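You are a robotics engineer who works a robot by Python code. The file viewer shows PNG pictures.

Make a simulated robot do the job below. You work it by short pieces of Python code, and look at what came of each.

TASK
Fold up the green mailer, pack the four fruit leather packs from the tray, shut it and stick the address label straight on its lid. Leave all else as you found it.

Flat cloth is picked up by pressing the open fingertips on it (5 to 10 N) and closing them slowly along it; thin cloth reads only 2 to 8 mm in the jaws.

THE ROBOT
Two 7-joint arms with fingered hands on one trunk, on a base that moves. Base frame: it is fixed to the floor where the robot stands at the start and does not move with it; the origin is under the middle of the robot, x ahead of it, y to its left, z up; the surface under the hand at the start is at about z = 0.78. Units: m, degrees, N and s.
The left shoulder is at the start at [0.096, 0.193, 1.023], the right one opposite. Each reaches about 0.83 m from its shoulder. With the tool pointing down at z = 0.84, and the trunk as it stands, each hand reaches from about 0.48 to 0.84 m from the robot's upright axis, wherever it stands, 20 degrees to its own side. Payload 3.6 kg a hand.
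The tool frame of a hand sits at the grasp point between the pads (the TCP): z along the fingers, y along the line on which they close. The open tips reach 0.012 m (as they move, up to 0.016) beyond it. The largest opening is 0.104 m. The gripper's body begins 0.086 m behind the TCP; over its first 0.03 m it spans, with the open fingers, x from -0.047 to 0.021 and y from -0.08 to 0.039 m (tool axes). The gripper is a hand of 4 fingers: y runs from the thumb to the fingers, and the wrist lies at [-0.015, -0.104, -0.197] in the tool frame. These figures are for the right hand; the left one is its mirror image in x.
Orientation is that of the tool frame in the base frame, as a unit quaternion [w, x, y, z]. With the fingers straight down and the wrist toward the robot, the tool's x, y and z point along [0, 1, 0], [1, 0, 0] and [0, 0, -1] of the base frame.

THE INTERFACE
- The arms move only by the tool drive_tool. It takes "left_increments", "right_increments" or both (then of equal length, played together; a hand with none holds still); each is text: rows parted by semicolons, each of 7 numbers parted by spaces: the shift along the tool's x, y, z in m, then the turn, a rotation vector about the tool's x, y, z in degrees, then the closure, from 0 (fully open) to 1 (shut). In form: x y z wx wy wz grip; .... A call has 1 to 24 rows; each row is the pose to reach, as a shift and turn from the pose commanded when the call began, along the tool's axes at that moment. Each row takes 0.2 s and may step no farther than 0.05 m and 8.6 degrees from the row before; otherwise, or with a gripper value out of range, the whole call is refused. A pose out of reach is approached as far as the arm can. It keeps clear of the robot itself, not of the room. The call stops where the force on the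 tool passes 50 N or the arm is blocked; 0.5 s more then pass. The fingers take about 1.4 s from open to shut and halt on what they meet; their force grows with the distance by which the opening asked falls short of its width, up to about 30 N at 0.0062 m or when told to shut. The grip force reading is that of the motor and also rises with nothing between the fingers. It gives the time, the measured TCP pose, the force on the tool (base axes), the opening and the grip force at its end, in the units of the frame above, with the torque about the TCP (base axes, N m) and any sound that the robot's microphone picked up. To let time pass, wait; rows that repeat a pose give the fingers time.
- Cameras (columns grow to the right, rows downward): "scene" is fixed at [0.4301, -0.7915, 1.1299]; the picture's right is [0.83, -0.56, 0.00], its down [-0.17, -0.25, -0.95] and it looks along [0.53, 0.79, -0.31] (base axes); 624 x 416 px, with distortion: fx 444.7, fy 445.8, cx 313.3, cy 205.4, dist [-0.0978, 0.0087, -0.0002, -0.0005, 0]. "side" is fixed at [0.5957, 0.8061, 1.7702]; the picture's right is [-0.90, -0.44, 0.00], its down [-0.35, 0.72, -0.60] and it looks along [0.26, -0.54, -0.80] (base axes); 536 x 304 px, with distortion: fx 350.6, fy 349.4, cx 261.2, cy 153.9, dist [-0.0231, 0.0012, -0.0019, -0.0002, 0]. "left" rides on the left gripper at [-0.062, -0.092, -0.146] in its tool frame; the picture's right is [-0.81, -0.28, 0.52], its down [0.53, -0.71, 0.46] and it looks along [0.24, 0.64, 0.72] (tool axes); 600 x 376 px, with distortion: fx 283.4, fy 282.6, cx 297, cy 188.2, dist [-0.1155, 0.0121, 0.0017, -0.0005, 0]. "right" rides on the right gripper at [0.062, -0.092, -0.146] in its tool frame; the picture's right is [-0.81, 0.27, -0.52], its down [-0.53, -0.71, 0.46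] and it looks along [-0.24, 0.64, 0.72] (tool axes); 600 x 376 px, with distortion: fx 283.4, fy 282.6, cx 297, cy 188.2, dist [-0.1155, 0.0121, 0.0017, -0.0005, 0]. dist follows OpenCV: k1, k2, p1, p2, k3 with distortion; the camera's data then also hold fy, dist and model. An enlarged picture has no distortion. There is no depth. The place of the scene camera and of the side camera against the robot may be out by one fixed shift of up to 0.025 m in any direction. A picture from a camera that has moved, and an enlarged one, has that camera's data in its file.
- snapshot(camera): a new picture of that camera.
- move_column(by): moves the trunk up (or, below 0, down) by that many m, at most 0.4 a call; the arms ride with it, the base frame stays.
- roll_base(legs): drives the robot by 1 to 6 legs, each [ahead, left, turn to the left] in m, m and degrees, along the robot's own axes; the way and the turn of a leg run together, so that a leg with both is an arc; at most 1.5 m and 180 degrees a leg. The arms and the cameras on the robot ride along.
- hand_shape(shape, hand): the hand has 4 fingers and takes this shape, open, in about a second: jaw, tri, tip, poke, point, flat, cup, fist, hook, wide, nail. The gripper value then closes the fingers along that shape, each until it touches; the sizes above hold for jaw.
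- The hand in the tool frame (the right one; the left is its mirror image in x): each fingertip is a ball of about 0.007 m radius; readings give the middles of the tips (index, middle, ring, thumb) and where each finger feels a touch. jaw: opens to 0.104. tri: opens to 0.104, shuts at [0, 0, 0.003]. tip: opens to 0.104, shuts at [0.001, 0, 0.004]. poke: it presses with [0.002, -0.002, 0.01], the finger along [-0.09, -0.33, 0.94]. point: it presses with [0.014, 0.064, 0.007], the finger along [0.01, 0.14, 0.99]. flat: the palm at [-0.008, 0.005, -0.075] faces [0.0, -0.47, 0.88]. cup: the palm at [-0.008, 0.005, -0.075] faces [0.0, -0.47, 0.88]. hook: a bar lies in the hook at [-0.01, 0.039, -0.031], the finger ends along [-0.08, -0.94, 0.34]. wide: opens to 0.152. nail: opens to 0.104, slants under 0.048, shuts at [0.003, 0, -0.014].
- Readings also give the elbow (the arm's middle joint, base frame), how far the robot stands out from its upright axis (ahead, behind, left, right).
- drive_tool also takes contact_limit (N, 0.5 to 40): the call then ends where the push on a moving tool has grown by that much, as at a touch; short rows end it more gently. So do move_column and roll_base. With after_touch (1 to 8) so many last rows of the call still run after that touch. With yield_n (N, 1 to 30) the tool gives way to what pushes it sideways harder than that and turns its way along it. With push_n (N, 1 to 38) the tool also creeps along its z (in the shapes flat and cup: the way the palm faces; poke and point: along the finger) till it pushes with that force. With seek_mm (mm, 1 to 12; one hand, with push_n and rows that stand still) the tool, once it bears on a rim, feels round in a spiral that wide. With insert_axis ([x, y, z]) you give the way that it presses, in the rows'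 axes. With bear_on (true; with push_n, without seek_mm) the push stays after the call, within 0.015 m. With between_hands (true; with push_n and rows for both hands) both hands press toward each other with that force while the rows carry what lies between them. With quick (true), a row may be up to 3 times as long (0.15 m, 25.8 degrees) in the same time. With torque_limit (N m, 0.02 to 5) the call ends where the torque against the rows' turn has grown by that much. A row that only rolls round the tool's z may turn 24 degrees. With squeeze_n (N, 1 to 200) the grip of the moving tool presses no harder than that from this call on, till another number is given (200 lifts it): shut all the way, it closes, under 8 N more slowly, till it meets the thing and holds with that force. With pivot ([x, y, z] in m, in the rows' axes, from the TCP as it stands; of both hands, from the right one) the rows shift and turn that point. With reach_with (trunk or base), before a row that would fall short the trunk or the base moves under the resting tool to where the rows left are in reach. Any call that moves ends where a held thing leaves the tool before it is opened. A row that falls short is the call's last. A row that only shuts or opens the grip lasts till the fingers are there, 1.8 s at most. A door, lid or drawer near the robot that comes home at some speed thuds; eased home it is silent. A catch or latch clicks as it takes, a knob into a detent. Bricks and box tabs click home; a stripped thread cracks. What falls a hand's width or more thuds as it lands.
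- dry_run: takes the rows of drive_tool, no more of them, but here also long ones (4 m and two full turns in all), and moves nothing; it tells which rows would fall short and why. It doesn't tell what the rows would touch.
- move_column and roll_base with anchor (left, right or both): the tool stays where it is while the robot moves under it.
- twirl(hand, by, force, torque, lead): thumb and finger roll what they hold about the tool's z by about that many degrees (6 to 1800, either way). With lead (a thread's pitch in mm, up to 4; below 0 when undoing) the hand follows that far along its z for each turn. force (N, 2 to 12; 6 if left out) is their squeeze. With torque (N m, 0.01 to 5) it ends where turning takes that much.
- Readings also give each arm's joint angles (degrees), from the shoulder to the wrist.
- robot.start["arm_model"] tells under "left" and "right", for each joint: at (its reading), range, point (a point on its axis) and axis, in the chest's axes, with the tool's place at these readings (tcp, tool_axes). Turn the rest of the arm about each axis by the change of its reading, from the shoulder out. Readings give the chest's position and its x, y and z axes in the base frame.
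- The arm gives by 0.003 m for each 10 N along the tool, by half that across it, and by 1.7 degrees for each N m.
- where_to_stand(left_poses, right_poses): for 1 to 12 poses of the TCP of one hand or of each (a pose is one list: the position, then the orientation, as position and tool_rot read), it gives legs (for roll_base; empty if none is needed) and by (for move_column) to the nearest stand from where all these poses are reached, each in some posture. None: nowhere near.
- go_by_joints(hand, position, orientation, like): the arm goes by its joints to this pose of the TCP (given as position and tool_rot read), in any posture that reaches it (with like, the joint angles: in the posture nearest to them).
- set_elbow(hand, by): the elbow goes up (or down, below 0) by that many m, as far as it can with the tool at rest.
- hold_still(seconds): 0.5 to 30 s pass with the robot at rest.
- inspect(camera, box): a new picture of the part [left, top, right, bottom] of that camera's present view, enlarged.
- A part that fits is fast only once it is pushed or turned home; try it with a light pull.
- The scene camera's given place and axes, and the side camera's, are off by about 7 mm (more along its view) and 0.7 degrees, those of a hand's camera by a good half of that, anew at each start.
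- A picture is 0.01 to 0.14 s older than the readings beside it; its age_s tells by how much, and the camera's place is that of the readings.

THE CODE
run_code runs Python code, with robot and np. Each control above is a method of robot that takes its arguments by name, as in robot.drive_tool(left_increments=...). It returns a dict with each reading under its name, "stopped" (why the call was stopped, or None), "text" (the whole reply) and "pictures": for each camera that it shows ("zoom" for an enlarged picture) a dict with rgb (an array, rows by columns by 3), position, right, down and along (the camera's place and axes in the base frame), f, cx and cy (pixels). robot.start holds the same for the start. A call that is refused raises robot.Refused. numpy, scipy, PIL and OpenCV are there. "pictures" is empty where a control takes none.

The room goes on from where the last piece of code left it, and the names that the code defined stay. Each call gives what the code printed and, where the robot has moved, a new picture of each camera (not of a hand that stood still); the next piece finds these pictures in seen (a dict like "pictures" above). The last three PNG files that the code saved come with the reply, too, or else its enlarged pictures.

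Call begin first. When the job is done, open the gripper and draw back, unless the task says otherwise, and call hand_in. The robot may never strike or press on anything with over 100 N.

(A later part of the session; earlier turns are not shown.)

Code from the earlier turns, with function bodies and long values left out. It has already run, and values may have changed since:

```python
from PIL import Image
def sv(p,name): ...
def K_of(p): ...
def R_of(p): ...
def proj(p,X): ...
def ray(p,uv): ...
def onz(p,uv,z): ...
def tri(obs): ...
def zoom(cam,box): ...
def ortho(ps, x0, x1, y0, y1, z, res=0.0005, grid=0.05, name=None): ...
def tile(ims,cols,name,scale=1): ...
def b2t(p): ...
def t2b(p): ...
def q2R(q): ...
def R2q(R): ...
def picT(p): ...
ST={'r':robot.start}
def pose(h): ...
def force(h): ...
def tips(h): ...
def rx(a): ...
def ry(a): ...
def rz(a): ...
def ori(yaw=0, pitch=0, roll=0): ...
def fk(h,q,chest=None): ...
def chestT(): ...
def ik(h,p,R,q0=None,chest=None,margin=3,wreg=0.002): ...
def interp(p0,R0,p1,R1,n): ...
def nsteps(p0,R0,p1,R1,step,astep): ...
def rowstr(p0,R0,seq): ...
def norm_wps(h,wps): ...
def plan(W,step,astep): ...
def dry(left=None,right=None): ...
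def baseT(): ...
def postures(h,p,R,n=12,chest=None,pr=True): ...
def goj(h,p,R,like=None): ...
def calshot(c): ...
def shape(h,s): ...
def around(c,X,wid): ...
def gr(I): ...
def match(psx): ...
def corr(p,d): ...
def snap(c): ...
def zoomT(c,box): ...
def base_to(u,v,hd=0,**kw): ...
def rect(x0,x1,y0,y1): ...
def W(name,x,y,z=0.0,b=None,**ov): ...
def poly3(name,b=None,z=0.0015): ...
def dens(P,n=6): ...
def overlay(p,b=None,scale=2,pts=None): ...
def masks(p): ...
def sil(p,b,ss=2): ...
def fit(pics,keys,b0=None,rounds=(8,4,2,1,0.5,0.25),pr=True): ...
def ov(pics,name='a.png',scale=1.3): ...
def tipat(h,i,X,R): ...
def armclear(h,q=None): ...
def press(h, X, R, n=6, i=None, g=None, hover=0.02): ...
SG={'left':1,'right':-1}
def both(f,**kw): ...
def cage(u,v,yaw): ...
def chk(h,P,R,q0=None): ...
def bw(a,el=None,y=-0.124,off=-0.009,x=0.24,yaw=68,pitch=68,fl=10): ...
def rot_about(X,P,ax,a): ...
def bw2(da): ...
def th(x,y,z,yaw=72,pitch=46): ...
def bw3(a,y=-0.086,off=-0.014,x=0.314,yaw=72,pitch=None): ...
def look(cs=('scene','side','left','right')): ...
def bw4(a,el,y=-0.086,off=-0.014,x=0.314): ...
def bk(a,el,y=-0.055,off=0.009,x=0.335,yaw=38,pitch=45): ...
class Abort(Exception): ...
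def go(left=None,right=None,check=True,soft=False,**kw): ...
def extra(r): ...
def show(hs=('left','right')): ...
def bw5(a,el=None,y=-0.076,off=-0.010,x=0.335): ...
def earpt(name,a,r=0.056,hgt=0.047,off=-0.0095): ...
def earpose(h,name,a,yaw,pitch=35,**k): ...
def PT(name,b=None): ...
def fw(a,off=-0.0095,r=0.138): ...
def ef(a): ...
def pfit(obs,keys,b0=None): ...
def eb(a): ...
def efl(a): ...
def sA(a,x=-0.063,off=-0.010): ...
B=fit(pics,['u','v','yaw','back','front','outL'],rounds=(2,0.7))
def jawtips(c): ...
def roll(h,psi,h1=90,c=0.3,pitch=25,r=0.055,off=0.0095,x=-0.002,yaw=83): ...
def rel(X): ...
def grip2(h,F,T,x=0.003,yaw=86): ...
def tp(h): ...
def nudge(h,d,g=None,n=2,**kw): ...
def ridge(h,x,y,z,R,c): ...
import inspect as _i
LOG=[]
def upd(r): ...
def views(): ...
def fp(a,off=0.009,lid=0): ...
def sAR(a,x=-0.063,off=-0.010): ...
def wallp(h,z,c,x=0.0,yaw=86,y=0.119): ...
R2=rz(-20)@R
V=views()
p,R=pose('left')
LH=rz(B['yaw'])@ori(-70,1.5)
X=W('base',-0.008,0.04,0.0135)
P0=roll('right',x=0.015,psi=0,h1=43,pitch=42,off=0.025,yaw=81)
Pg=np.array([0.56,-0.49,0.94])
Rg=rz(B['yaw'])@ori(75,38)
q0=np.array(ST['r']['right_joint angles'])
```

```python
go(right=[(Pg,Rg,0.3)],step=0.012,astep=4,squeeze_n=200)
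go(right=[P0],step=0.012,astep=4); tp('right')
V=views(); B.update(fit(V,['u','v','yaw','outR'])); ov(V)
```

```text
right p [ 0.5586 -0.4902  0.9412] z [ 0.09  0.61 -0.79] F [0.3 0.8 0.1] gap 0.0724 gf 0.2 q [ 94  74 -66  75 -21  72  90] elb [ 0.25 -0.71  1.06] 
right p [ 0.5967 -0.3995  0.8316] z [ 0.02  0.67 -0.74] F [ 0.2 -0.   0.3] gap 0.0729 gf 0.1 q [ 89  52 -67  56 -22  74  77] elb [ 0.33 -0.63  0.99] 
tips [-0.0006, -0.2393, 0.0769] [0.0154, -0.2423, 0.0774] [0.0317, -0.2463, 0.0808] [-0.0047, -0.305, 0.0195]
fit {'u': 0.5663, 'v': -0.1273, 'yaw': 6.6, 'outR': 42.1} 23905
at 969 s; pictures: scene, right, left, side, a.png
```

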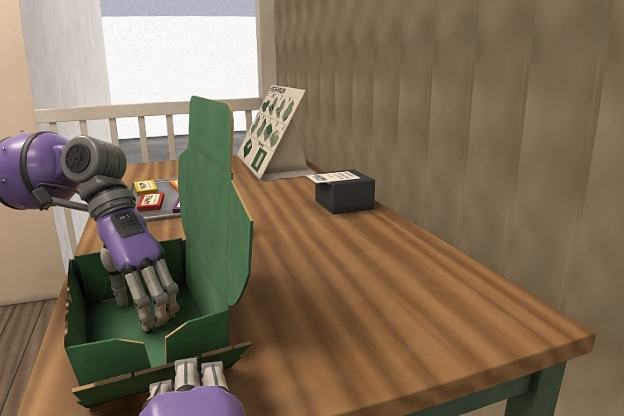

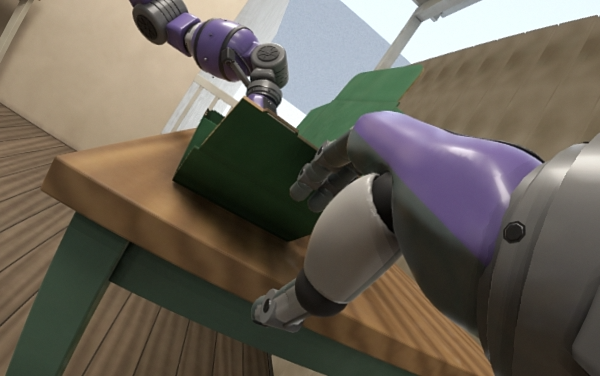

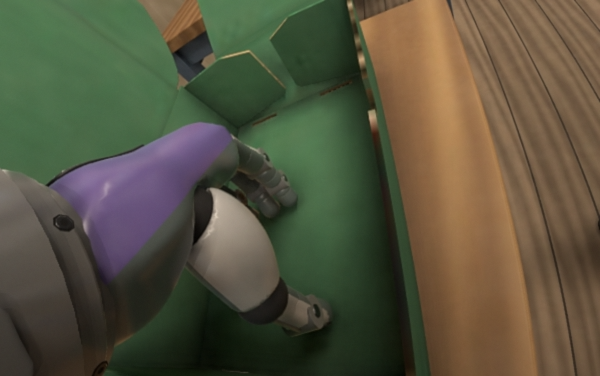

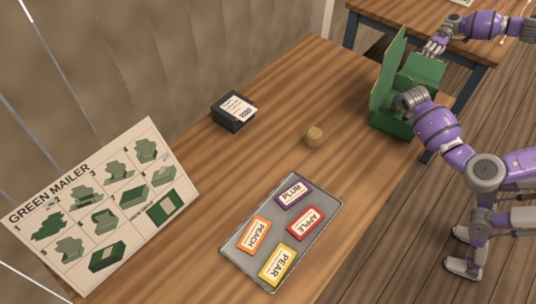

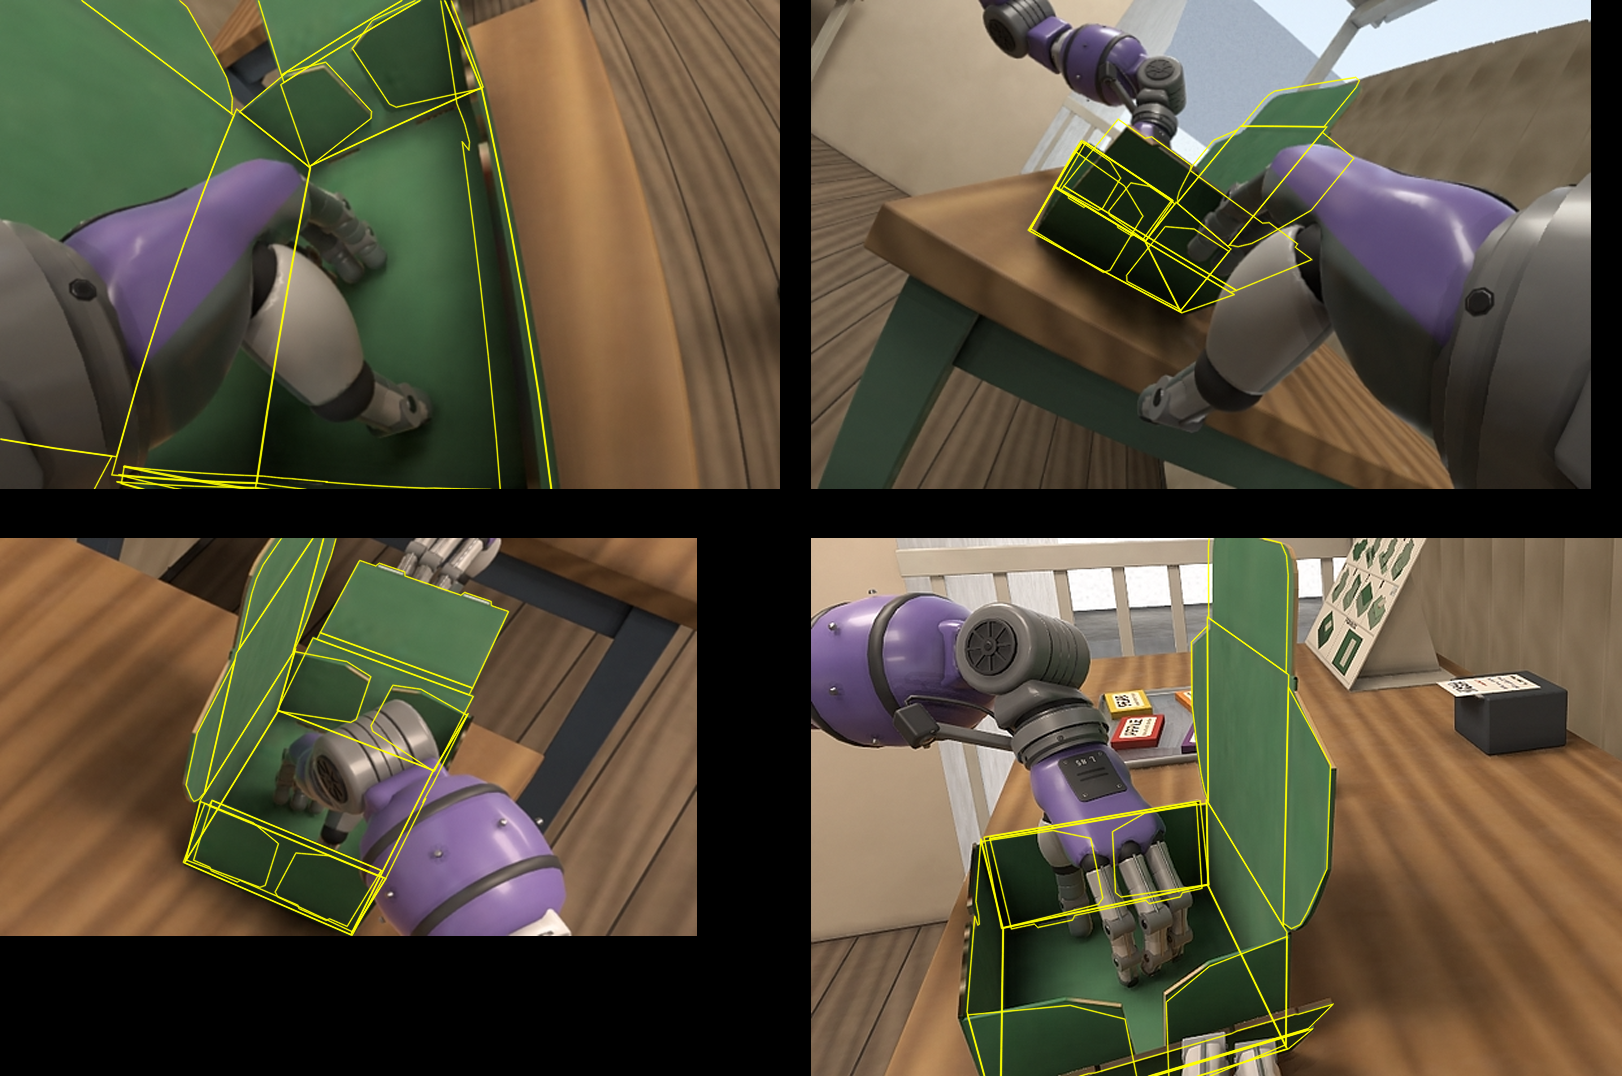

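```python
def roll2(h,psi,h1=90,c=0.3,pitch=25,r=0.055,off=0.0095,x=0.015,yaw=81):
    s=SG[h]; n='L' if s>0 else 'R'
    sp=min(psi*0.75,85); X=W('in'+n,x,s*(0.205+r),-off,**{'out'+n:h1,'sp'+n:sp,'in'+n:psi-sp})
    R=rz(B['yaw'])@ori(-s*yaw,pitch); f=jawtips(c)[0]+np.array([s*0.011,0,0])
    return (X-R@f,R,c)
S=[dict(psi=0,h1=46,pitch=42,r=0.045),dict(psi=8,h1=70,pitch=37,r=0.036,c=0.35),dict(psi=22,h1=88,pitch=34,r=0.03,c=0.42),dict(psi=45,pitch=33,r=0.028,c=0.48),dict(psi=70,pitch=32,r=0.028,c=0.5),dict(psi=90,pitch=29,r=0.03,c=0.52)]
wp=[roll2('right',**k) for k in S]
for w in wp: print([rel(w[0]+w[1]@t).round(3) for t in jawtips(w[2])])
print(dry(right=wp+[grip2('right',(0.066,0.05),(0.131,0.04),x=0.015,yaw=81)])['text'][:300])
for w in wp[:4]: go(right=[w],step=0.005,soft=True)
show(['left'])
```

```text
[array([ 0.004, -0.217,  0.087]), array([-0.006, -0.282,  0.029])]
[array([ 0.004, -0.165,  0.113]), array([-0.006, -0.231,  0.064])]
[array([ 0.004, -0.12 ,  0.117]), array([-0.006, -0.182,  0.075])]
[array([ 0.004, -0.103,  0.111]), array([-0.005, -0.161,  0.075])]
[array([ 0.004, -0.091,  0.102]), array([-0.005, -0.148,  0.067])]
[array([ 0.004, -0.083,  0.092]), array([-0.005, -0.139,  0.061])]
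every row is in reach
right fingertips at the last pose, as now bent (base frame): [[0.521, -0.312, 0.831], [0.538, -0.317, 0.831], [0.553, -0.321, 0.836], [0.503, -0.396, 0.819]]
every row is in reach
right fingertips at the last pose, as now bent (base frame): [[0.521, -0.312, 0.831], [0.538, -0.317, 0.831], [0.553, -0.321, 0.836], [0.503, -0.396, 0.819]]
right p [ 0.5936 -0.3758  0.8408] z [ 0.02  0.67 -0.74] F [-0.1 -0.2  0.1] gap 0.0729 gf 0.0 q [ 89  53 -67  62 -22  70  80] elb [ 0.32 -0.64  0.99] 
right p [ 0.5885 -0.3274  0.8722] z [ 0.03  0.6  -0.8 ] F [-0.3 -0.4  0.9] gap 0.0682 gf 0.1 q [ 94  54 -70  75 -29  58  91] elb [ 0.33 -0.64  1.01] {'m': [-0.01, 0.059, -0.006]}
right p [ 0.5822 -0.2793  0.8807] z [ 0.03  0.56 -0.83] F [ 0.1 -1.6  0.2] gap 0.0598 gf 0.0 q [ 98  51 -74  81 -34  50  99] elb [ 0.34 -0.63  1.02] {'i': [0.01, 0.038, 0.012]}
right p [ 0.5797 -0.2625  0.8757] z [ 0.03  0.55 -0.84] F [ 1.2 -4.9  2.6] gap 0.0521 gf 0.0 q [100  50 -77  81 -35  48  99] elb [ 0.35 -0.62  1.02] {'i': [0.01, 0.033, 0.012]}
left p [ 0.5543 -0.0896  0.7935] z [ 0.01 -0.01 -1.  ] F [-0.2  0.  22.3] gap 0.0683 gf 0.9 q [ 89  34 -57  83  83 -67 -37] elb [0.26 0.13 0.96] {'i': [-0.01, 0.044, 0.012], 'm': [0.009, 0.041, 0.011], 't': [-0.004, -0.05, 0.01]}
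at 978 s; pictures: scene, right, side
```

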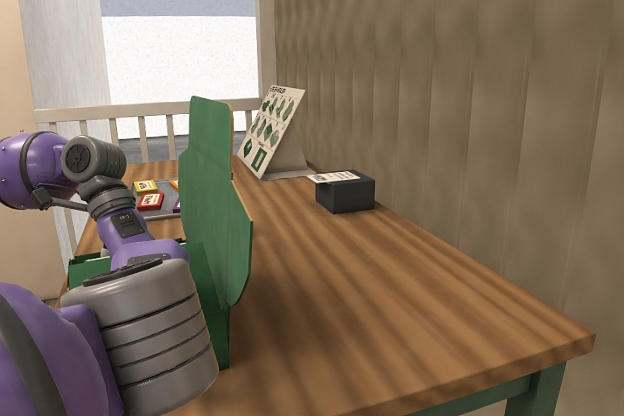

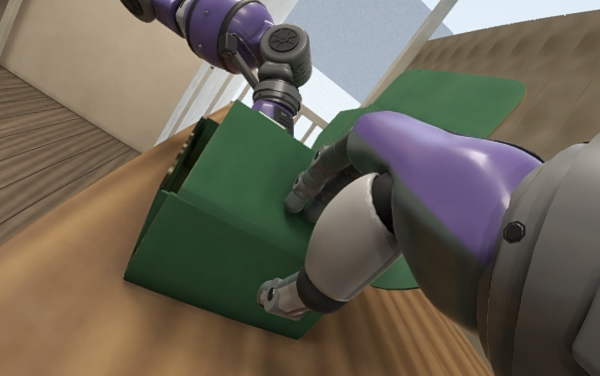

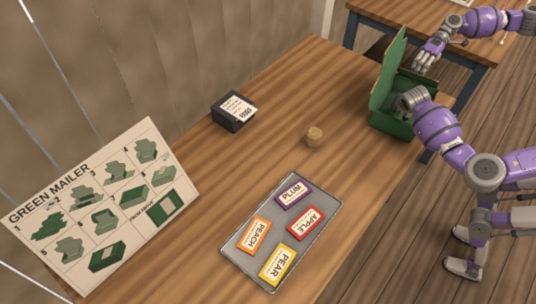

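```python
for w in wp[4:]: go(right=[w],step=0.004,soft=True); tp('right')
show(['left'])
c=around('right',W('base',-0.06,-0.115,0.08),110); d=around('left',W('base',-0.03,-0.10,0.08),200); tile([c['rgb'],d['rgb']],2,'t.png',1.3)
```

```text
right p [ 0.5792 -0.2456  0.8685] z [ 0.02  0.53 -0.85] F [-0.2 -1.8  2.3] gap 0.0526 gf 0.1 q [101  48 -78  81 -36  46 101] elb [ 0.36 -0.61  1.02] {'i': [0.01, 0.037, 0.012]}
tips [-0.0015, -0.0871, 0.1023] [0.0149, -0.0913, 0.1019] [0.0304, -0.0939, 0.1074] [-0.0045, -0.1458, 0.0672]
right p [ 0.58   -0.2411  0.8601] z [ 0.03  0.49 -0.87] F [-0.  -1.6  3.3] gap 0.0505 gf 0.1 q [102  47 -81  82 -39  44 104] elb [ 0.36 -0.6   1.02] {'m': [-0.007, 0.03, 0.011]}
tips [-0.0007, -0.0841, 0.0919] [0.0167, -0.0873, 0.093] [0.0315, -0.0905, 0.0951] [-0.0032, -0.1421, 0.0605]
left p [ 0.5541 -0.0893  0.7935] z [ 0.01 -0.01 -1.  ] F [ 0.2  0.  23.6] gap 0.0683 gf 0.7 q [ 89  34 -57  83  83 -67 -37] elb [0.26 0.13 0.97] {'i': [-0.01, 0.045, 0.011], 'm': [0.009, 0.042, 0.011], 't': [-0.005, -0.05, 0.01]}
at 980 s; pictures: scene, right, side, t.png
```

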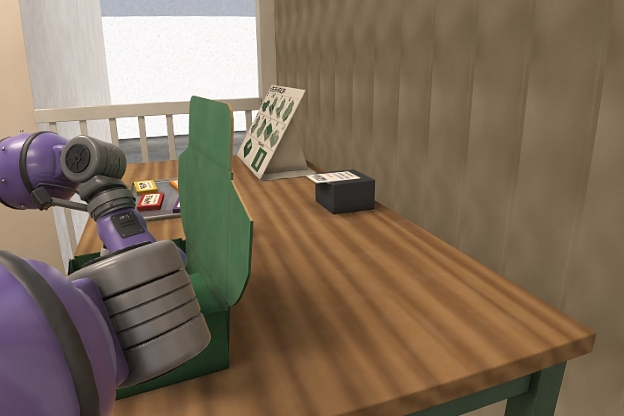

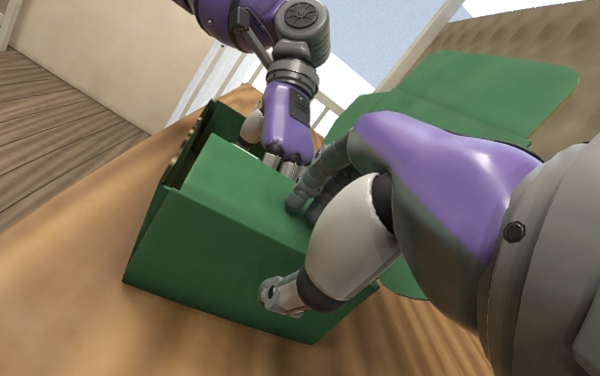

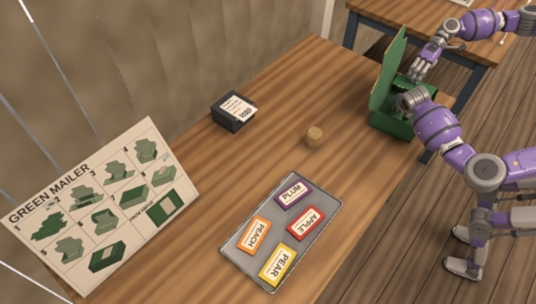

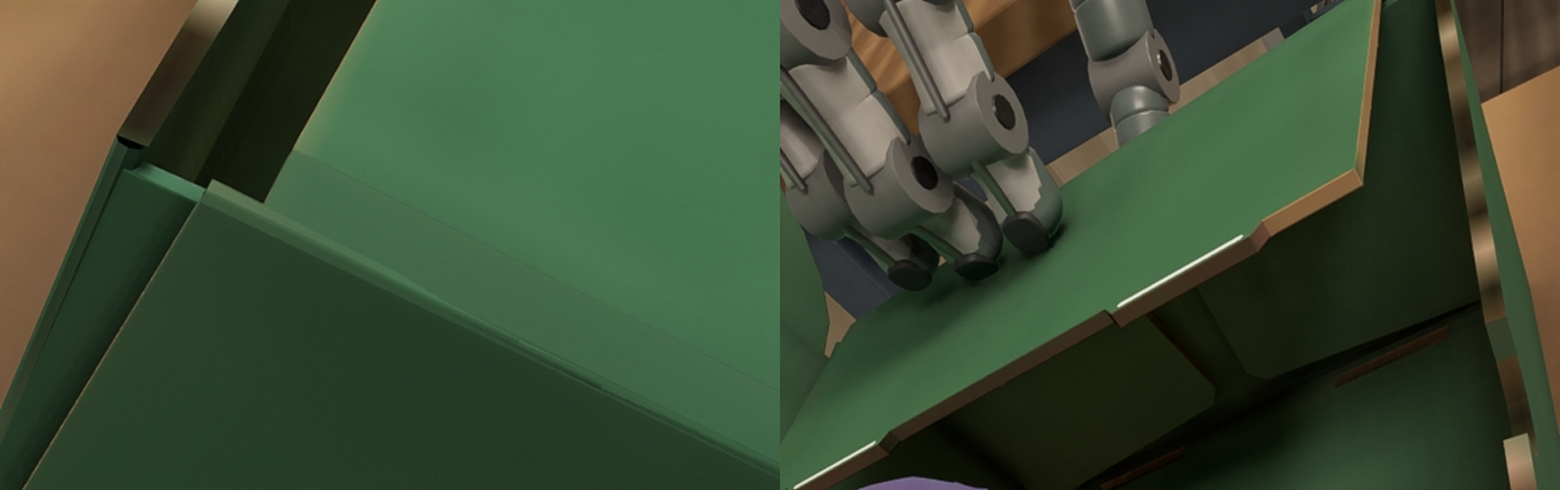

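```python
kw=dict(x=0.015,yaw=81)
for F,T in [((0.097,0.091),(0.137,0.062)),((0.097,0.084),(0.134,0.058)),((0.096,0.079),(0.133,0.056))]:
    go(right=[grip2('right',F,T,**kw)],step=0.003,soft=True); tp('right')
c=around('right',W('base',-0.06,-0.115,0.08),110); d=around('left',W('base',-0.03,-0.10,0.06),200); tile([c['rgb'],d['rgb']],2,'t.png',1.3)
```

```text
right p [ 0.5868 -0.2442  0.861 ] z [ 0.02  0.59 -0.81] F [ 0.7 -5.2  6.2] gap 0.0247 gf 5.0 q [ 97  46 -75  77 -33  48  96] elb [ 0.36 -0.6   1.  ] {'i': [0.009, 0.014, 0.01], 't': [0.003, -0.003, 0.004]}
tips [0.003, -0.1068, 0.0876] [0.02, -0.107, 0.0893] [0.0371, -0.1068, 0.092] [0.0035, -0.1238, 0.0798]
right p [ 0.5867 -0.2405  0.8554] z [ 0.02  0.58 -0.82] F [-1.2 -1.6  5.6] gap 0.0321 gf 0.1 q [ 97  45 -75  77 -34  48  96] elb [ 0.36 -0.6   1.01] {'m': [-0.015, 0.021, 0.011]}
tips [0.0047, -0.0941, 0.0841] [0.0213, -0.096, 0.0849] [0.0386, -0.102, 0.0875] [0.004, -0.1325, 0.0598]
right p [ 0.5862 -0.2388  0.8526] z [ 0.02  0.53 -0.85] F [-0.4 -0.6  7.4] gap 0.029 gf 0.0 q [ 99  45 -78  78 -37  47  99] elb [ 0.36 -0.6   1.01] {'i': [0.005, 0.017, 0.008], 'm': [-0.015, 0.021, 0.012]}
tips [0.0043, -0.0919, 0.08] [0.021, -0.0936, 0.0817] [0.038, -0.0987, 0.0824] [0.0047, -0.1297, 0.0571]
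at 983 s; pictures: scene, right, side, t.png
```

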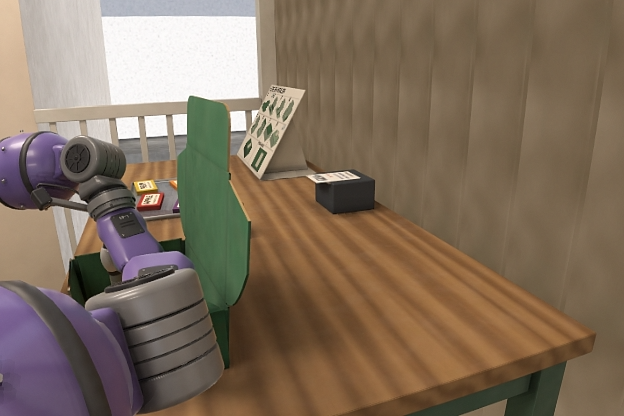

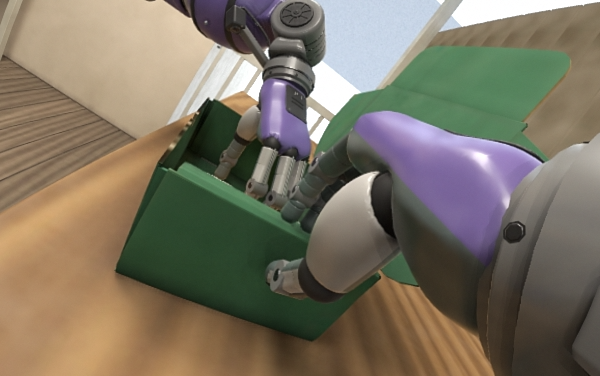

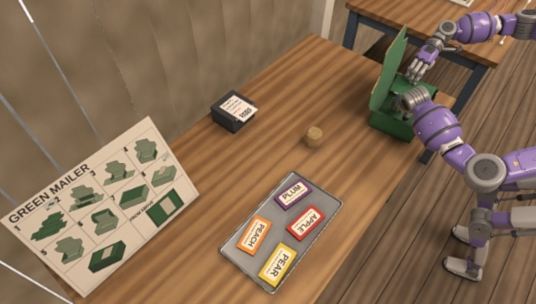

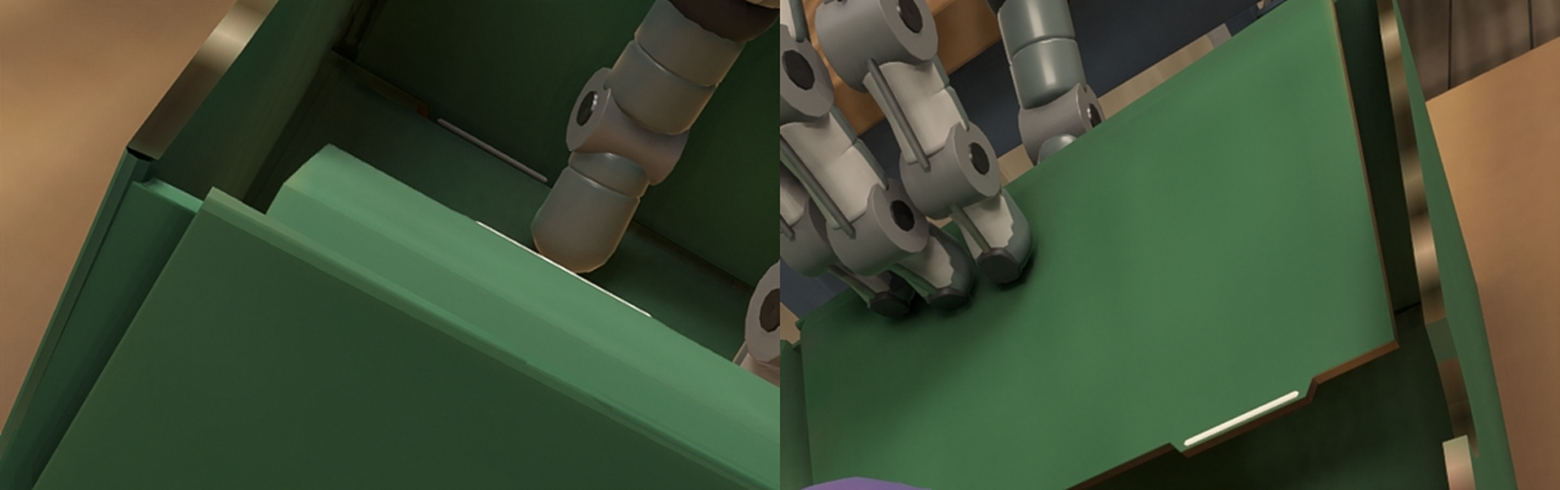

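```python
kw=dict(x=0.015,yaw=82)
for F,T in [((0.078,0.066),(0.137,0.048)),((0.069,0.046),(0.136,0.036)),((0.076,0.034),(0.134,0.027))]:
    go(right=[grip2('right',F,T,**kw)],step=0.004,soft=True,squeeze_n=8); tp('right')
c=around('right',W('base',-0.06,-0.115,0.08),110); d=around('left',W('base',-0.03,-0.10,0.04),200); tile([c['rgb'],d['rgb']],2,'t.png',1.3)
```

```text
right p [ 0.5844 -0.2325  0.838 ] z [ 0.    0.29 -0.96] F [0.  0.3 2.6] gap 0.0476 gf 0.1 q [110  41 -90  78 -49  46 115] elb [ 0.38 -0.58  1.05] {'i': [0.006, 0.026, 0.008], 'm': [-0.014, 0.03, 0.009]}
tips [0.0038, -0.0748, 0.063] [0.0214, -0.0762, 0.0629] [0.0373, -0.0783, 0.0659] [0.0014, -0.1352, 0.0463]
right p [ 0.5862 -0.2296  0.8253] z [ 0.    0.14 -0.99] F [-0.9  1.   2.5] gap 0.0519 gf 0.1 q [115  38 -97  78 -56  46 123] elb [ 0.4  -0.56  1.07] {'m': [-0.012, 0.029, 0.008]}
tips [0.007, -0.0699, 0.0453] [0.0236, -0.0731, 0.0454] [0.0407, -0.0746, 0.0497] [0.0031, -0.138, 0.0363]
right p [ 0.5834 -0.2294  0.8135] z [ 0.    0.12 -0.99] F [-0.1  1.4  1.9] gap 0.044 gf 0.0 q [115  37 -97  77 -57  46 123] elb [ 0.4  -0.55  1.06] {'m': [-0.011, 0.024, 0.006], 'r': [-0.028, 0.026, 0.002]}
tips [0.0033, -0.0737, 0.0327] [0.021, -0.0759, 0.0332] [0.0382, -0.0775, 0.0369] [0.0015, -0.1313, 0.0265]
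at 987 s; pictures: scene, right, side, t.png
```

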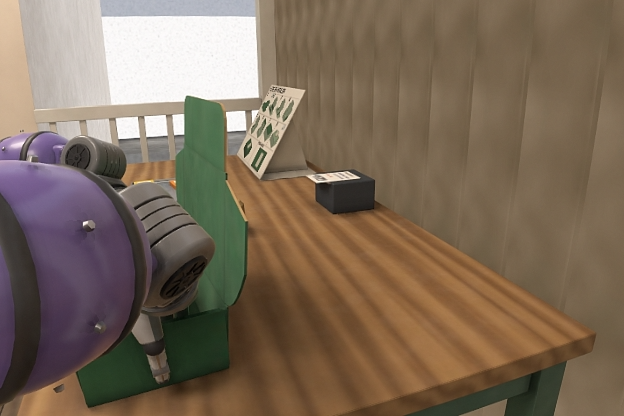

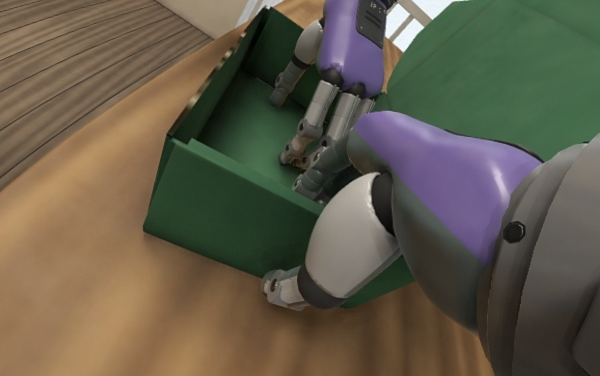

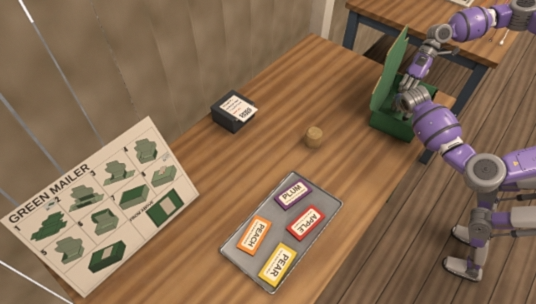

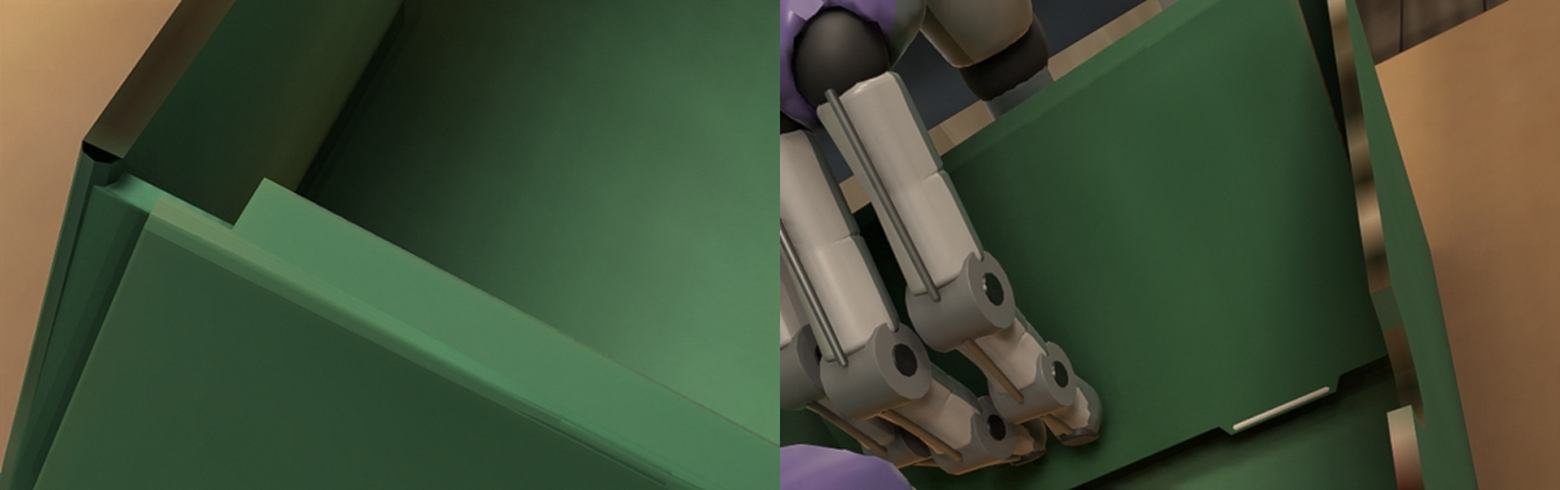

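```python
kw=dict(x=0.015,yaw=84)
for F,T in [((0.087,0.028),(0.133,0.024)),((0.097,0.025),(0.132,0.022)),((0.105,0.024),(0.131,0.022))]:
    go(right=[grip2('right',F,T,**kw)]*3,step=0.003,soft=True,squeeze_n=9); tp('right')
c=around('right',W('base',-0.06,-0.115,0.08),110); d=around('left',W('base',-0.02,-0.11,0.02),150); tile([c['rgb'],d['rgb']],2,'t.png',1.3)
```

```text
right p [ 0.5872 -0.2334  0.8097] z [ 0.    0.08 -1.  ] F [-1.   2.1  1. ] gap 0.0303 gf 4.1 q [115  36 -98  75 -57  49 121] elb [ 0.4  -0.55  1.07] {'i': [0.005, 0.016, 0.005], 'm': [-0.011, 0.018, 0.005], 't': [0.0, -0.01, 0.002]}
tips [0.0049, -0.0863, 0.0268] [0.0223, -0.0853, 0.0268] [0.0387, -0.0865, 0.0318] [0.0069, -0.1242, 0.0273]
right p [ 0.5866 -0.2366  0.8102] z [ 0.    0.09 -1.  ] F [1.1 9.5 3. ] gap 0.0264 gf 9.1 q [115  36 -97  76 -57  49 121] elb [ 0.4  -0.55  1.06] {'i': [0.005, 0.018, 0.005], 'm': [-0.011, 0.019, 0.006], 'r': [-0.028, 0.02, 0.002], 't': [0.0, -0.008, 0.001]}
tips [0.0048, -0.0875, 0.0276] [0.0213, -0.0884, 0.0275] [0.0378, -0.0896, 0.0326] [0.0069, -0.1245, 0.0268]
right p [ 0.5865 -0.241   0.8087] z [ 0.    0.08 -1.  ] F [-2.2 11.2  6.6] gap 0.0259 gf 9.0 q [115  37 -98  76 -57  49 121] elb [ 0.4  -0.55  1.06] {'i': [0.006, 0.018, 0.004], 'm': [-0.011, 0.019, 0.004], 'r': [-0.029, 0.02, 0.003], 't': [0.002, -0.008, 0.002]}
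tips [0.0043, -0.0918, 0.0258] [0.0208, -0.0929, 0.0257] [0.0374, -0.0932, 0.0293] [0.0044, -0.1296, 0.0246]
at 991 s; pictures: scene, right, side, t.png
```

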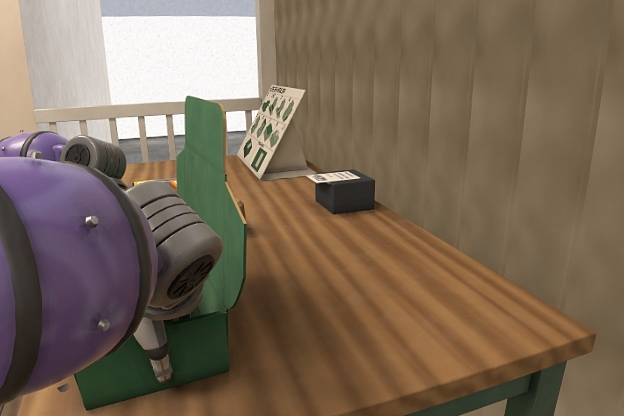

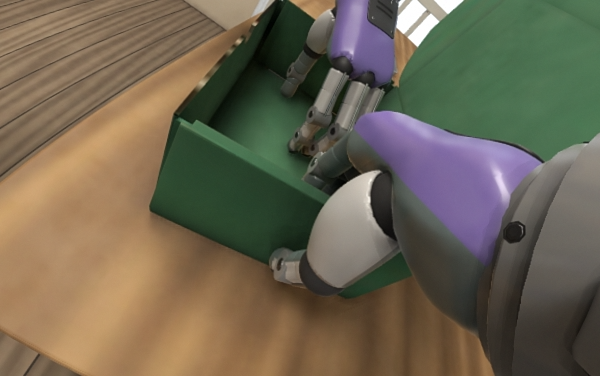

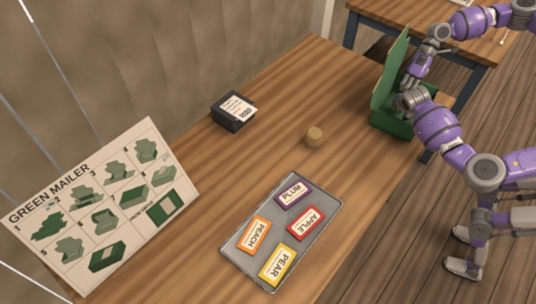

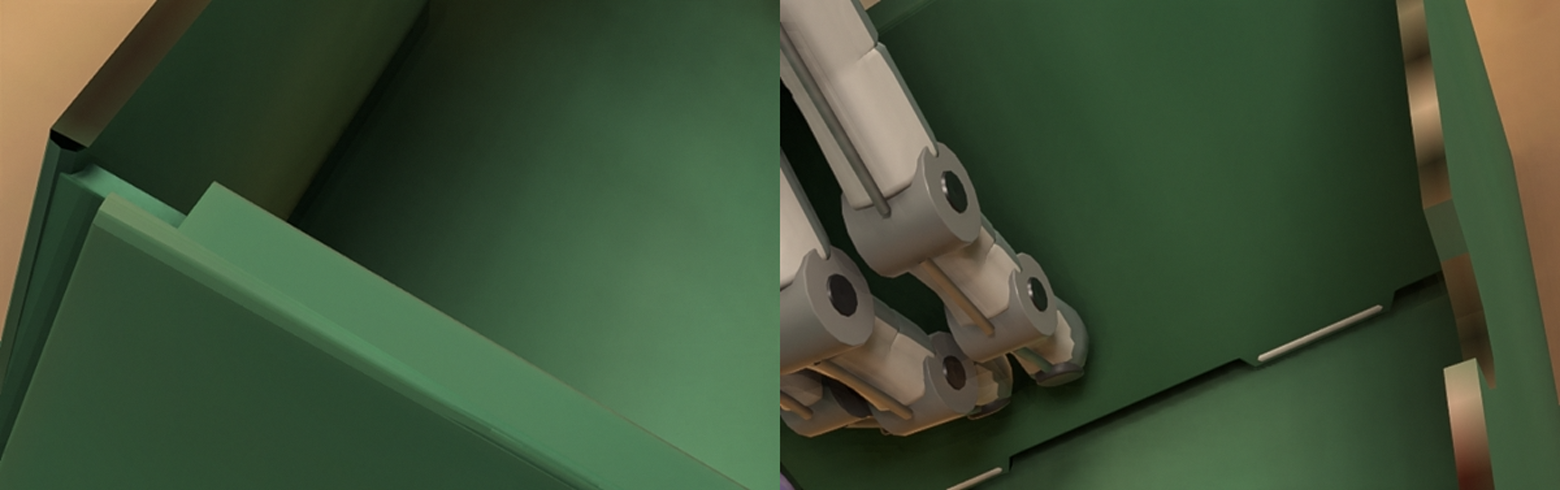

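```python
for i in range(4):
    F=force('right')
    if abs(F[1])<2 and abs(F[2])<3: break
    nudge('right',[0,np.clip(F[1]*0.0003,-0.002,0.003),np.clip(F[2]*0.0003,-0.002,0.002)])
tp('right')
p,R=pose('right'); go(right=[(p+[0,-0.002,0.001],R@rx(-3),0.93)]*6,squeeze_n=16,soft=True); print((R@rx(-3))[:,2].round(2),R[:,2].round(2)); tp('right')
d=around('left',W('base',-0.02,-0.11,0.02),150); Image.fromarray(d['rgb']).save('t.png')
```

```text
right p [ 0.5863 -0.2405  0.8087] z [-0.    0.08 -1.  ] F [-2.   8.3  5.8] gap 0.0256 gf 8.7 q [115  36 -98  76 -57  49 122] elb [ 0.4  -0.55  1.06] {'i': [0.006, 0.017, 0.005], 'm': [-0.011, 0.019, 0.006], 'r': [-0.028, 0.02, 0.002], 't': [0.001, -0.009, 0.002]}
right p [ 0.5847 -0.2413  0.8091] z [-0.    0.07 -1.  ] F [-1.8  5.6  3. ] gap 0.0252 gf 8.9 q [115  36 -98  76 -58  49 122] elb [ 0.4  -0.55  1.07] {'i': [0.007, 0.017, 0.005], 'm': [-0.011, 0.018, 0.004], 'r': [-0.028, 0.019, 0.002], 't': [0.001, -0.009, 0.002]}
right p [ 0.5862 -0.2395  0.8099] z [-0.    0.07 -1.  ] F [-1.6  4.4  1.3] gap 0.025 gf 9.4 q [116  36 -98  76 -58  49 123] elb [ 0.4  -0.55  1.07] {'i': [0.006, 0.015, 0.005], 'm': [-0.011, 0.018, 0.005], 'r': [-0.027, 0.019, 0.002], 't': [0.001, -0.009, 0.002]}
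right p [ 0.5852 -0.2401  0.8097] z [-0.    0.07 -1.  ] F [-1.4  2.9  2.3] gap 0.025 gf 9.4 q [116  36 -98  76 -58  49 123] elb [ 0.4  -0.55  1.06] {'i': [0.006, 0.015, 0.005], 'm': [-0.011, 0.017, 0.005], 'r': [-0.028, 0.018, 0.002], 't': [0.001, -0.011, 0.002]}
tips [0.0029, -0.0939, 0.0275] [0.0192, -0.0936, 0.027] [0.0363, -0.0931, 0.0302] [0.0046, -0.1301, 0.0253]
right p [ 0.5847 -0.2415  0.8101] z [-0.    0.12 -0.99] F [-0.9  3.1 -0.6] gap 0.0237 gf 16.4 q [114  37 -96  76 -56  49 119] elb [ 0.39 -0.56  1.06] {'i': [0.005, 0.015, 0.005], 'm': [-0.011, 0.016, 0.005], 'r': [-0.028, 0.016, 0.002], 't': [0.001, -0.009, 0.002]}
[-0.    0.12 -0.99] [-0.    0.07 -1.  ]
tips [0.001, -0.0956, 0.0277] [0.0182, -0.0957, 0.0273] [0.0338, -0.0969, 0.0312] [0.004, -0.1293, 0.0264]
at 995 s; pictures: scene, side, t.png
```

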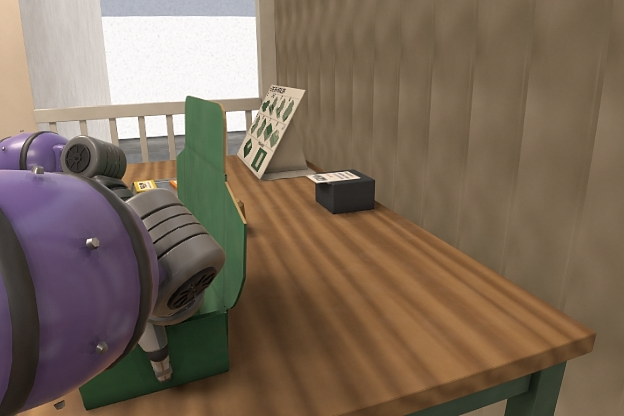

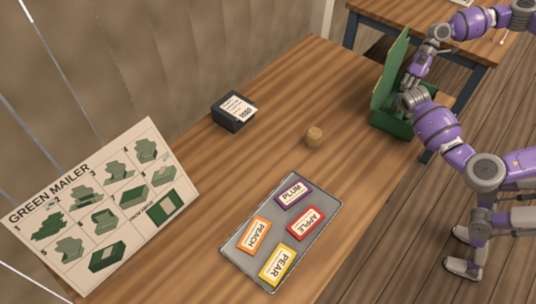

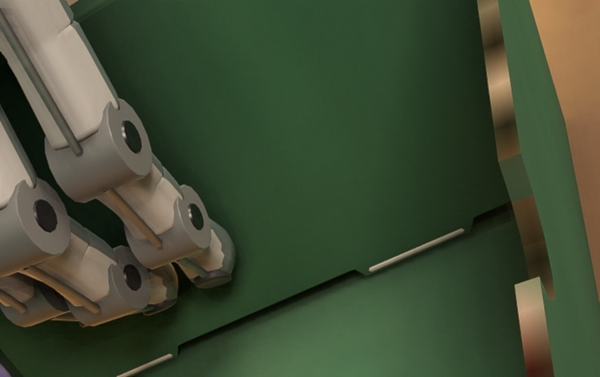

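```python
for i in range(4):
    F=force('right')
    nudge('right',[0,np.clip(F[1]*0.0003,-0.003,0.003)-0.001,np.clip(F[2]*0.0003,-0.002,0.002)],g=0.96,n=4,squeeze_n=26); tp('right')
    if 'click' in LOG[-1]: break
d=around('left',W('base',-0.02,-0.11,0.02),150); Image.fromarray(d['rgb']).save('t.png')
```

```text
right p [ 0.586  -0.2426  0.809 ] z [-0.01  0.12 -0.99] F [ 0.9 -2.6  0.6] gap 0.0185 gf 26.2 q [114  38 -96  76 -56  49 119] elb [ 0.4  -0.56  1.06] {'i': [0.005, 0.01, 0.004], 'm': [-0.012, 0.012, 0.003], 'r': [-0.029, 0.014, 0.0], 't': [0.002, -0.006, 0.001]}
tips [0.0036, -0.1013, 0.028] [0.0193, -0.101, 0.0272] [0.036, -0.1006, 0.0301] [0.0047, -0.1275, 0.0261]
right p [ 0.585  -0.2472  0.8084] z [-0.01  0.12 -0.99] F [ 0.1 -4.1  0.8] gap 0.0135 gf 25.2 q [114  38 -96  76 -56  49 119] elb [ 0.39 -0.56  1.06] {'i': [0.005, 0.007, 0.002], 'm': [-0.012, 0.008, 0.002], 'r': [-0.028, 0.01, -0.001], 't': [0.001, -0.003, 0.001]}
tips [-0.0001, -0.1094, 0.0259] [0.0173, -0.1101, 0.0267] [0.0336, -0.1082, 0.0298] [0.0026, -0.1289, 0.0257]
right p [ 0.5849 -0.2476  0.8081] z [-0.01  0.12 -0.99] F [ 0.6 -2.   0.4] gap 0.0109 gf 25.8 q [113  38 -96  76 -55  49 119] elb [ 0.39 -0.56  1.06] {'i': [0.006, 0.006, 0.003], 'm': [-0.011, 0.008, 0.004], 'r': [-0.026, 0.011, -0.001], 't': [0.001, -0.002, 0.001]}
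tips [-0.0003, -0.1098, 0.0256] [0.0172, -0.1105, 0.0264] [0.033, -0.1092, 0.0298] [0.0041, -0.129, 0.0273]
right p [ 0.5871 -0.2474  0.8078] z [-0.01  0.12 -0.99] F [-0.7  0.7 -0.5] gap 0.0107 gf 26.3 q [113  38 -96  76 -55  49 119] elb [ 0.39 -0.56  1.06] {'i': [0.005, 0.008, 0.003], 'm': [-0.011, 0.01, 0.003], 'r': [-0.027, 0.011, -0.001], 't': [0.001, -0.002, 0.001]}
tips [0.002, -0.1099, 0.0246] [0.0197, -0.1083, 0.0252] [0.0352, -0.1092, 0.0295] [0.0061, -0.1277, 0.0263]
at 999 s; pictures: scene, right, side, t.png
```

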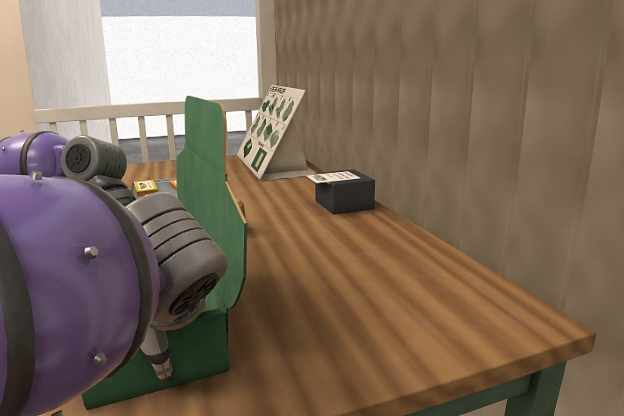

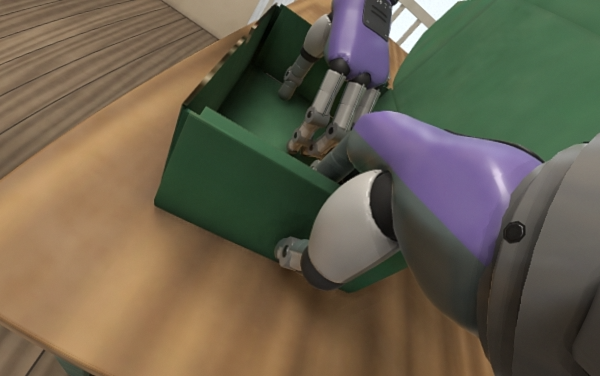

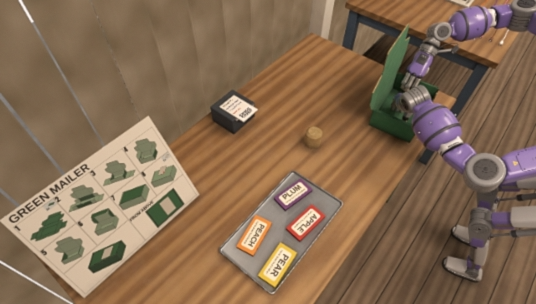

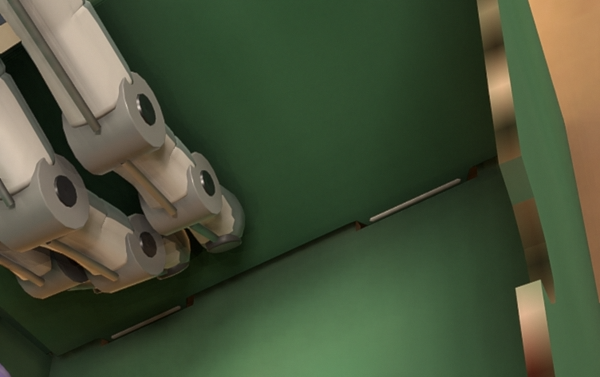

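```python
nudge('right',[0,0,0],g=1.0,n=3,squeeze_n=5)
nudge('right',[0,0,0],g=1.0,n=3,squeeze_n=18)
p,R=pose('right'); go(right=[(p+[0,0,-0.004],R@rx(5),1.0)]*3,soft=True,step=0.002,astep=2)
p,R=pose('right'); go(right=[(p+[0,0,-0.002],R@rx(3),1.0)]*3,soft=True,step=0.002,astep=2)
d=around('left',W('base',-0.02,-0.11,0.02),150); Image.fromarray(d['rgb']).save('t.png')
```

```text
right p [ 0.5859 -0.2476  0.8085] z [-0.    0.12 -0.99] F [1.4 3.7 0.5] gap 0.0121 gf 6.1 q [114  38 -96  76 -56  49 119] elb [ 0.4  -0.56  1.06] {'i': [0.006, 0.007, 0.003], 'm': [-0.011, 0.009, 0.002], 'r': [-0.028, 0.011, -0.0], 't': [0.001, -0.002, 0.002]}
right p [ 0.5861 -0.2477  0.8086] z [-0.    0.12 -0.99] F [1.3 2.5 0.8] gap 0.0092 gf 18.1 q [114  38 -96  76 -55  49 119] elb [ 0.4  -0.56  1.06] {'i': [0.006, 0.008, 0.002], 'm': [-0.011, 0.009, 0.004], 'r': [-0.029, 0.012, -0.0], 't': [0.001, -0.001, 0.001]}
   SOUND: heard: click, click
   >> ['heard: click, click']
right p [ 0.5863 -0.2474  0.8082] z [-0.    0.04 -1.  ] F [-0.3  2.3  4.4] gap 0.0093 gf 17.7 q [116  36 -99  76 -59  50 123] elb [ 0.4  -0.55  1.07] {'i': [0.007, 0.008, 0.004], 'm': [-0.011, 0.009, 0.004], 'r': [-0.029, 0.011, -0.001], 't': [0.001, -0.002, 0.002]}
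right p [ 0.5853 -0.2469  0.8082] z [-0.   -0.01 -1.  ] F [0.3 2.3 8.2] gap 0.0097 gf 18.1 q [ 118   35 -101   76  -61   51  126] elb [ 0.4  -0.54  1.07] {'i': [0.007, 0.007, 0.004], 'm': [-0.011, 0.009, 0.004], 'r': [-0.029, 0.01, -0.0], 't': [0.001, -0.002, 0.001]}
at 1003 s; pictures: scene, right, side, t.png
```

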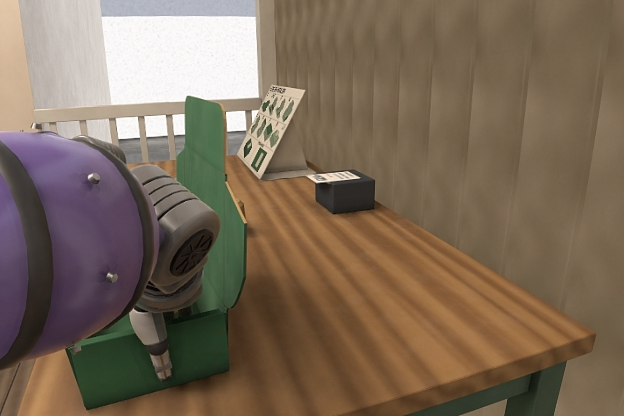

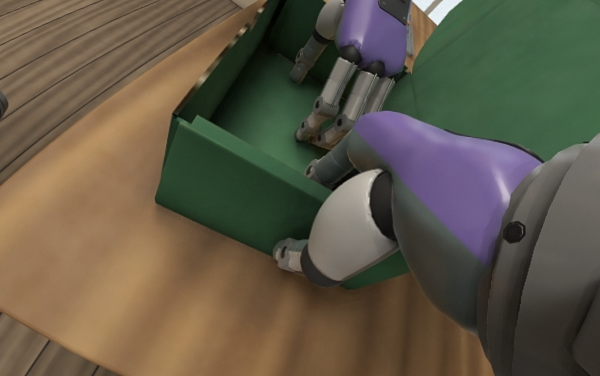

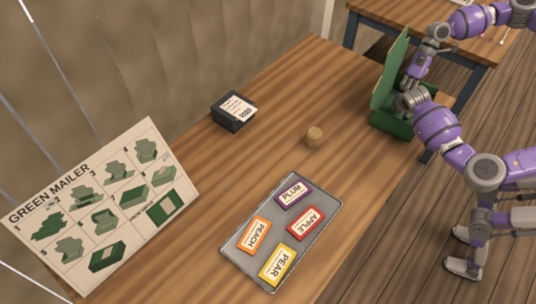

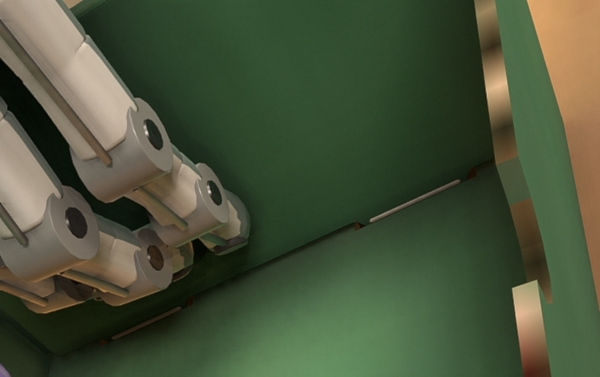

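```python
nudge('right',[0,0,0.002],g=0.68,n=3,squeeze_n=200,quiet=True)
p,R=pose('right'); go(right=[(p+[0,0,0.10],R,0.65)],step=0.012,soft=True)
p,R=pose('right'); go(right=[(np.array([0.52,-0.40,0.97]),rz(B['yaw'])@ori(55,15),0.3)],step=0.02,soft=True)
p,R=pose('left'); go(left=[(p+[0,0,0.02],R)],step=0.006,soft=True,quiet=True)
p,R=pose('left'); go(left=[(p+[-0.01,0,0.12],R),(np.array([0.50,-0.02,0.98]),rz(B['yaw'])@ori(-50,5))],step=0.02,soft=True)
B.update(outR=90,spR=88,inR=92,efR=90,ebR=90,spL=88,inL=92,front=88,back=88)
V=views(); B.update(fit(V,['u','v','yaw','front','back','lid'])); ov(V)
```

```text
SOUND: heard: click, click
   >> ['heard: click, click']
right p [ 0.5853 -0.2476  0.9055] z [-0.01 -0.02 -1.  ] F [-0.1 -0.3  0.2] gap 0.0354 gf 0.0 q [ 130   36 -100   79  -57   58  132] elb [ 0.4  -0.55  1.12] 
right p [ 0.5214 -0.3996  0.9689] z [ 0.13  0.23 -0.96] F [-0.6  0.8  0.6] gap 0.0733 gf 0.1 q [137  80 -99 116 -67  44 155] elb [ 0.24 -0.72  1.11] 
   STOPPED stopped in row 4 (left hand): the held thing left the tool; the commanded pose is now the measured one
left p [ 0.4978 -0.0185  0.9805] z [ 0.06 -0.06 -1.  ] F [-0.1 -0.5  0.9] gap 0.0704 gf 0.0 q [ 98  54 -45 109  87 -76  -4] elb [0.2  0.21 1.03] 
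fit {'u': 0.568, 'v': -0.1293, 'yaw': 6.0, 'front': 88.0, 'back': 88, 'lid': -1.1} 5967
at 1013 s; pictures: scene, right, left, side, a.png
```

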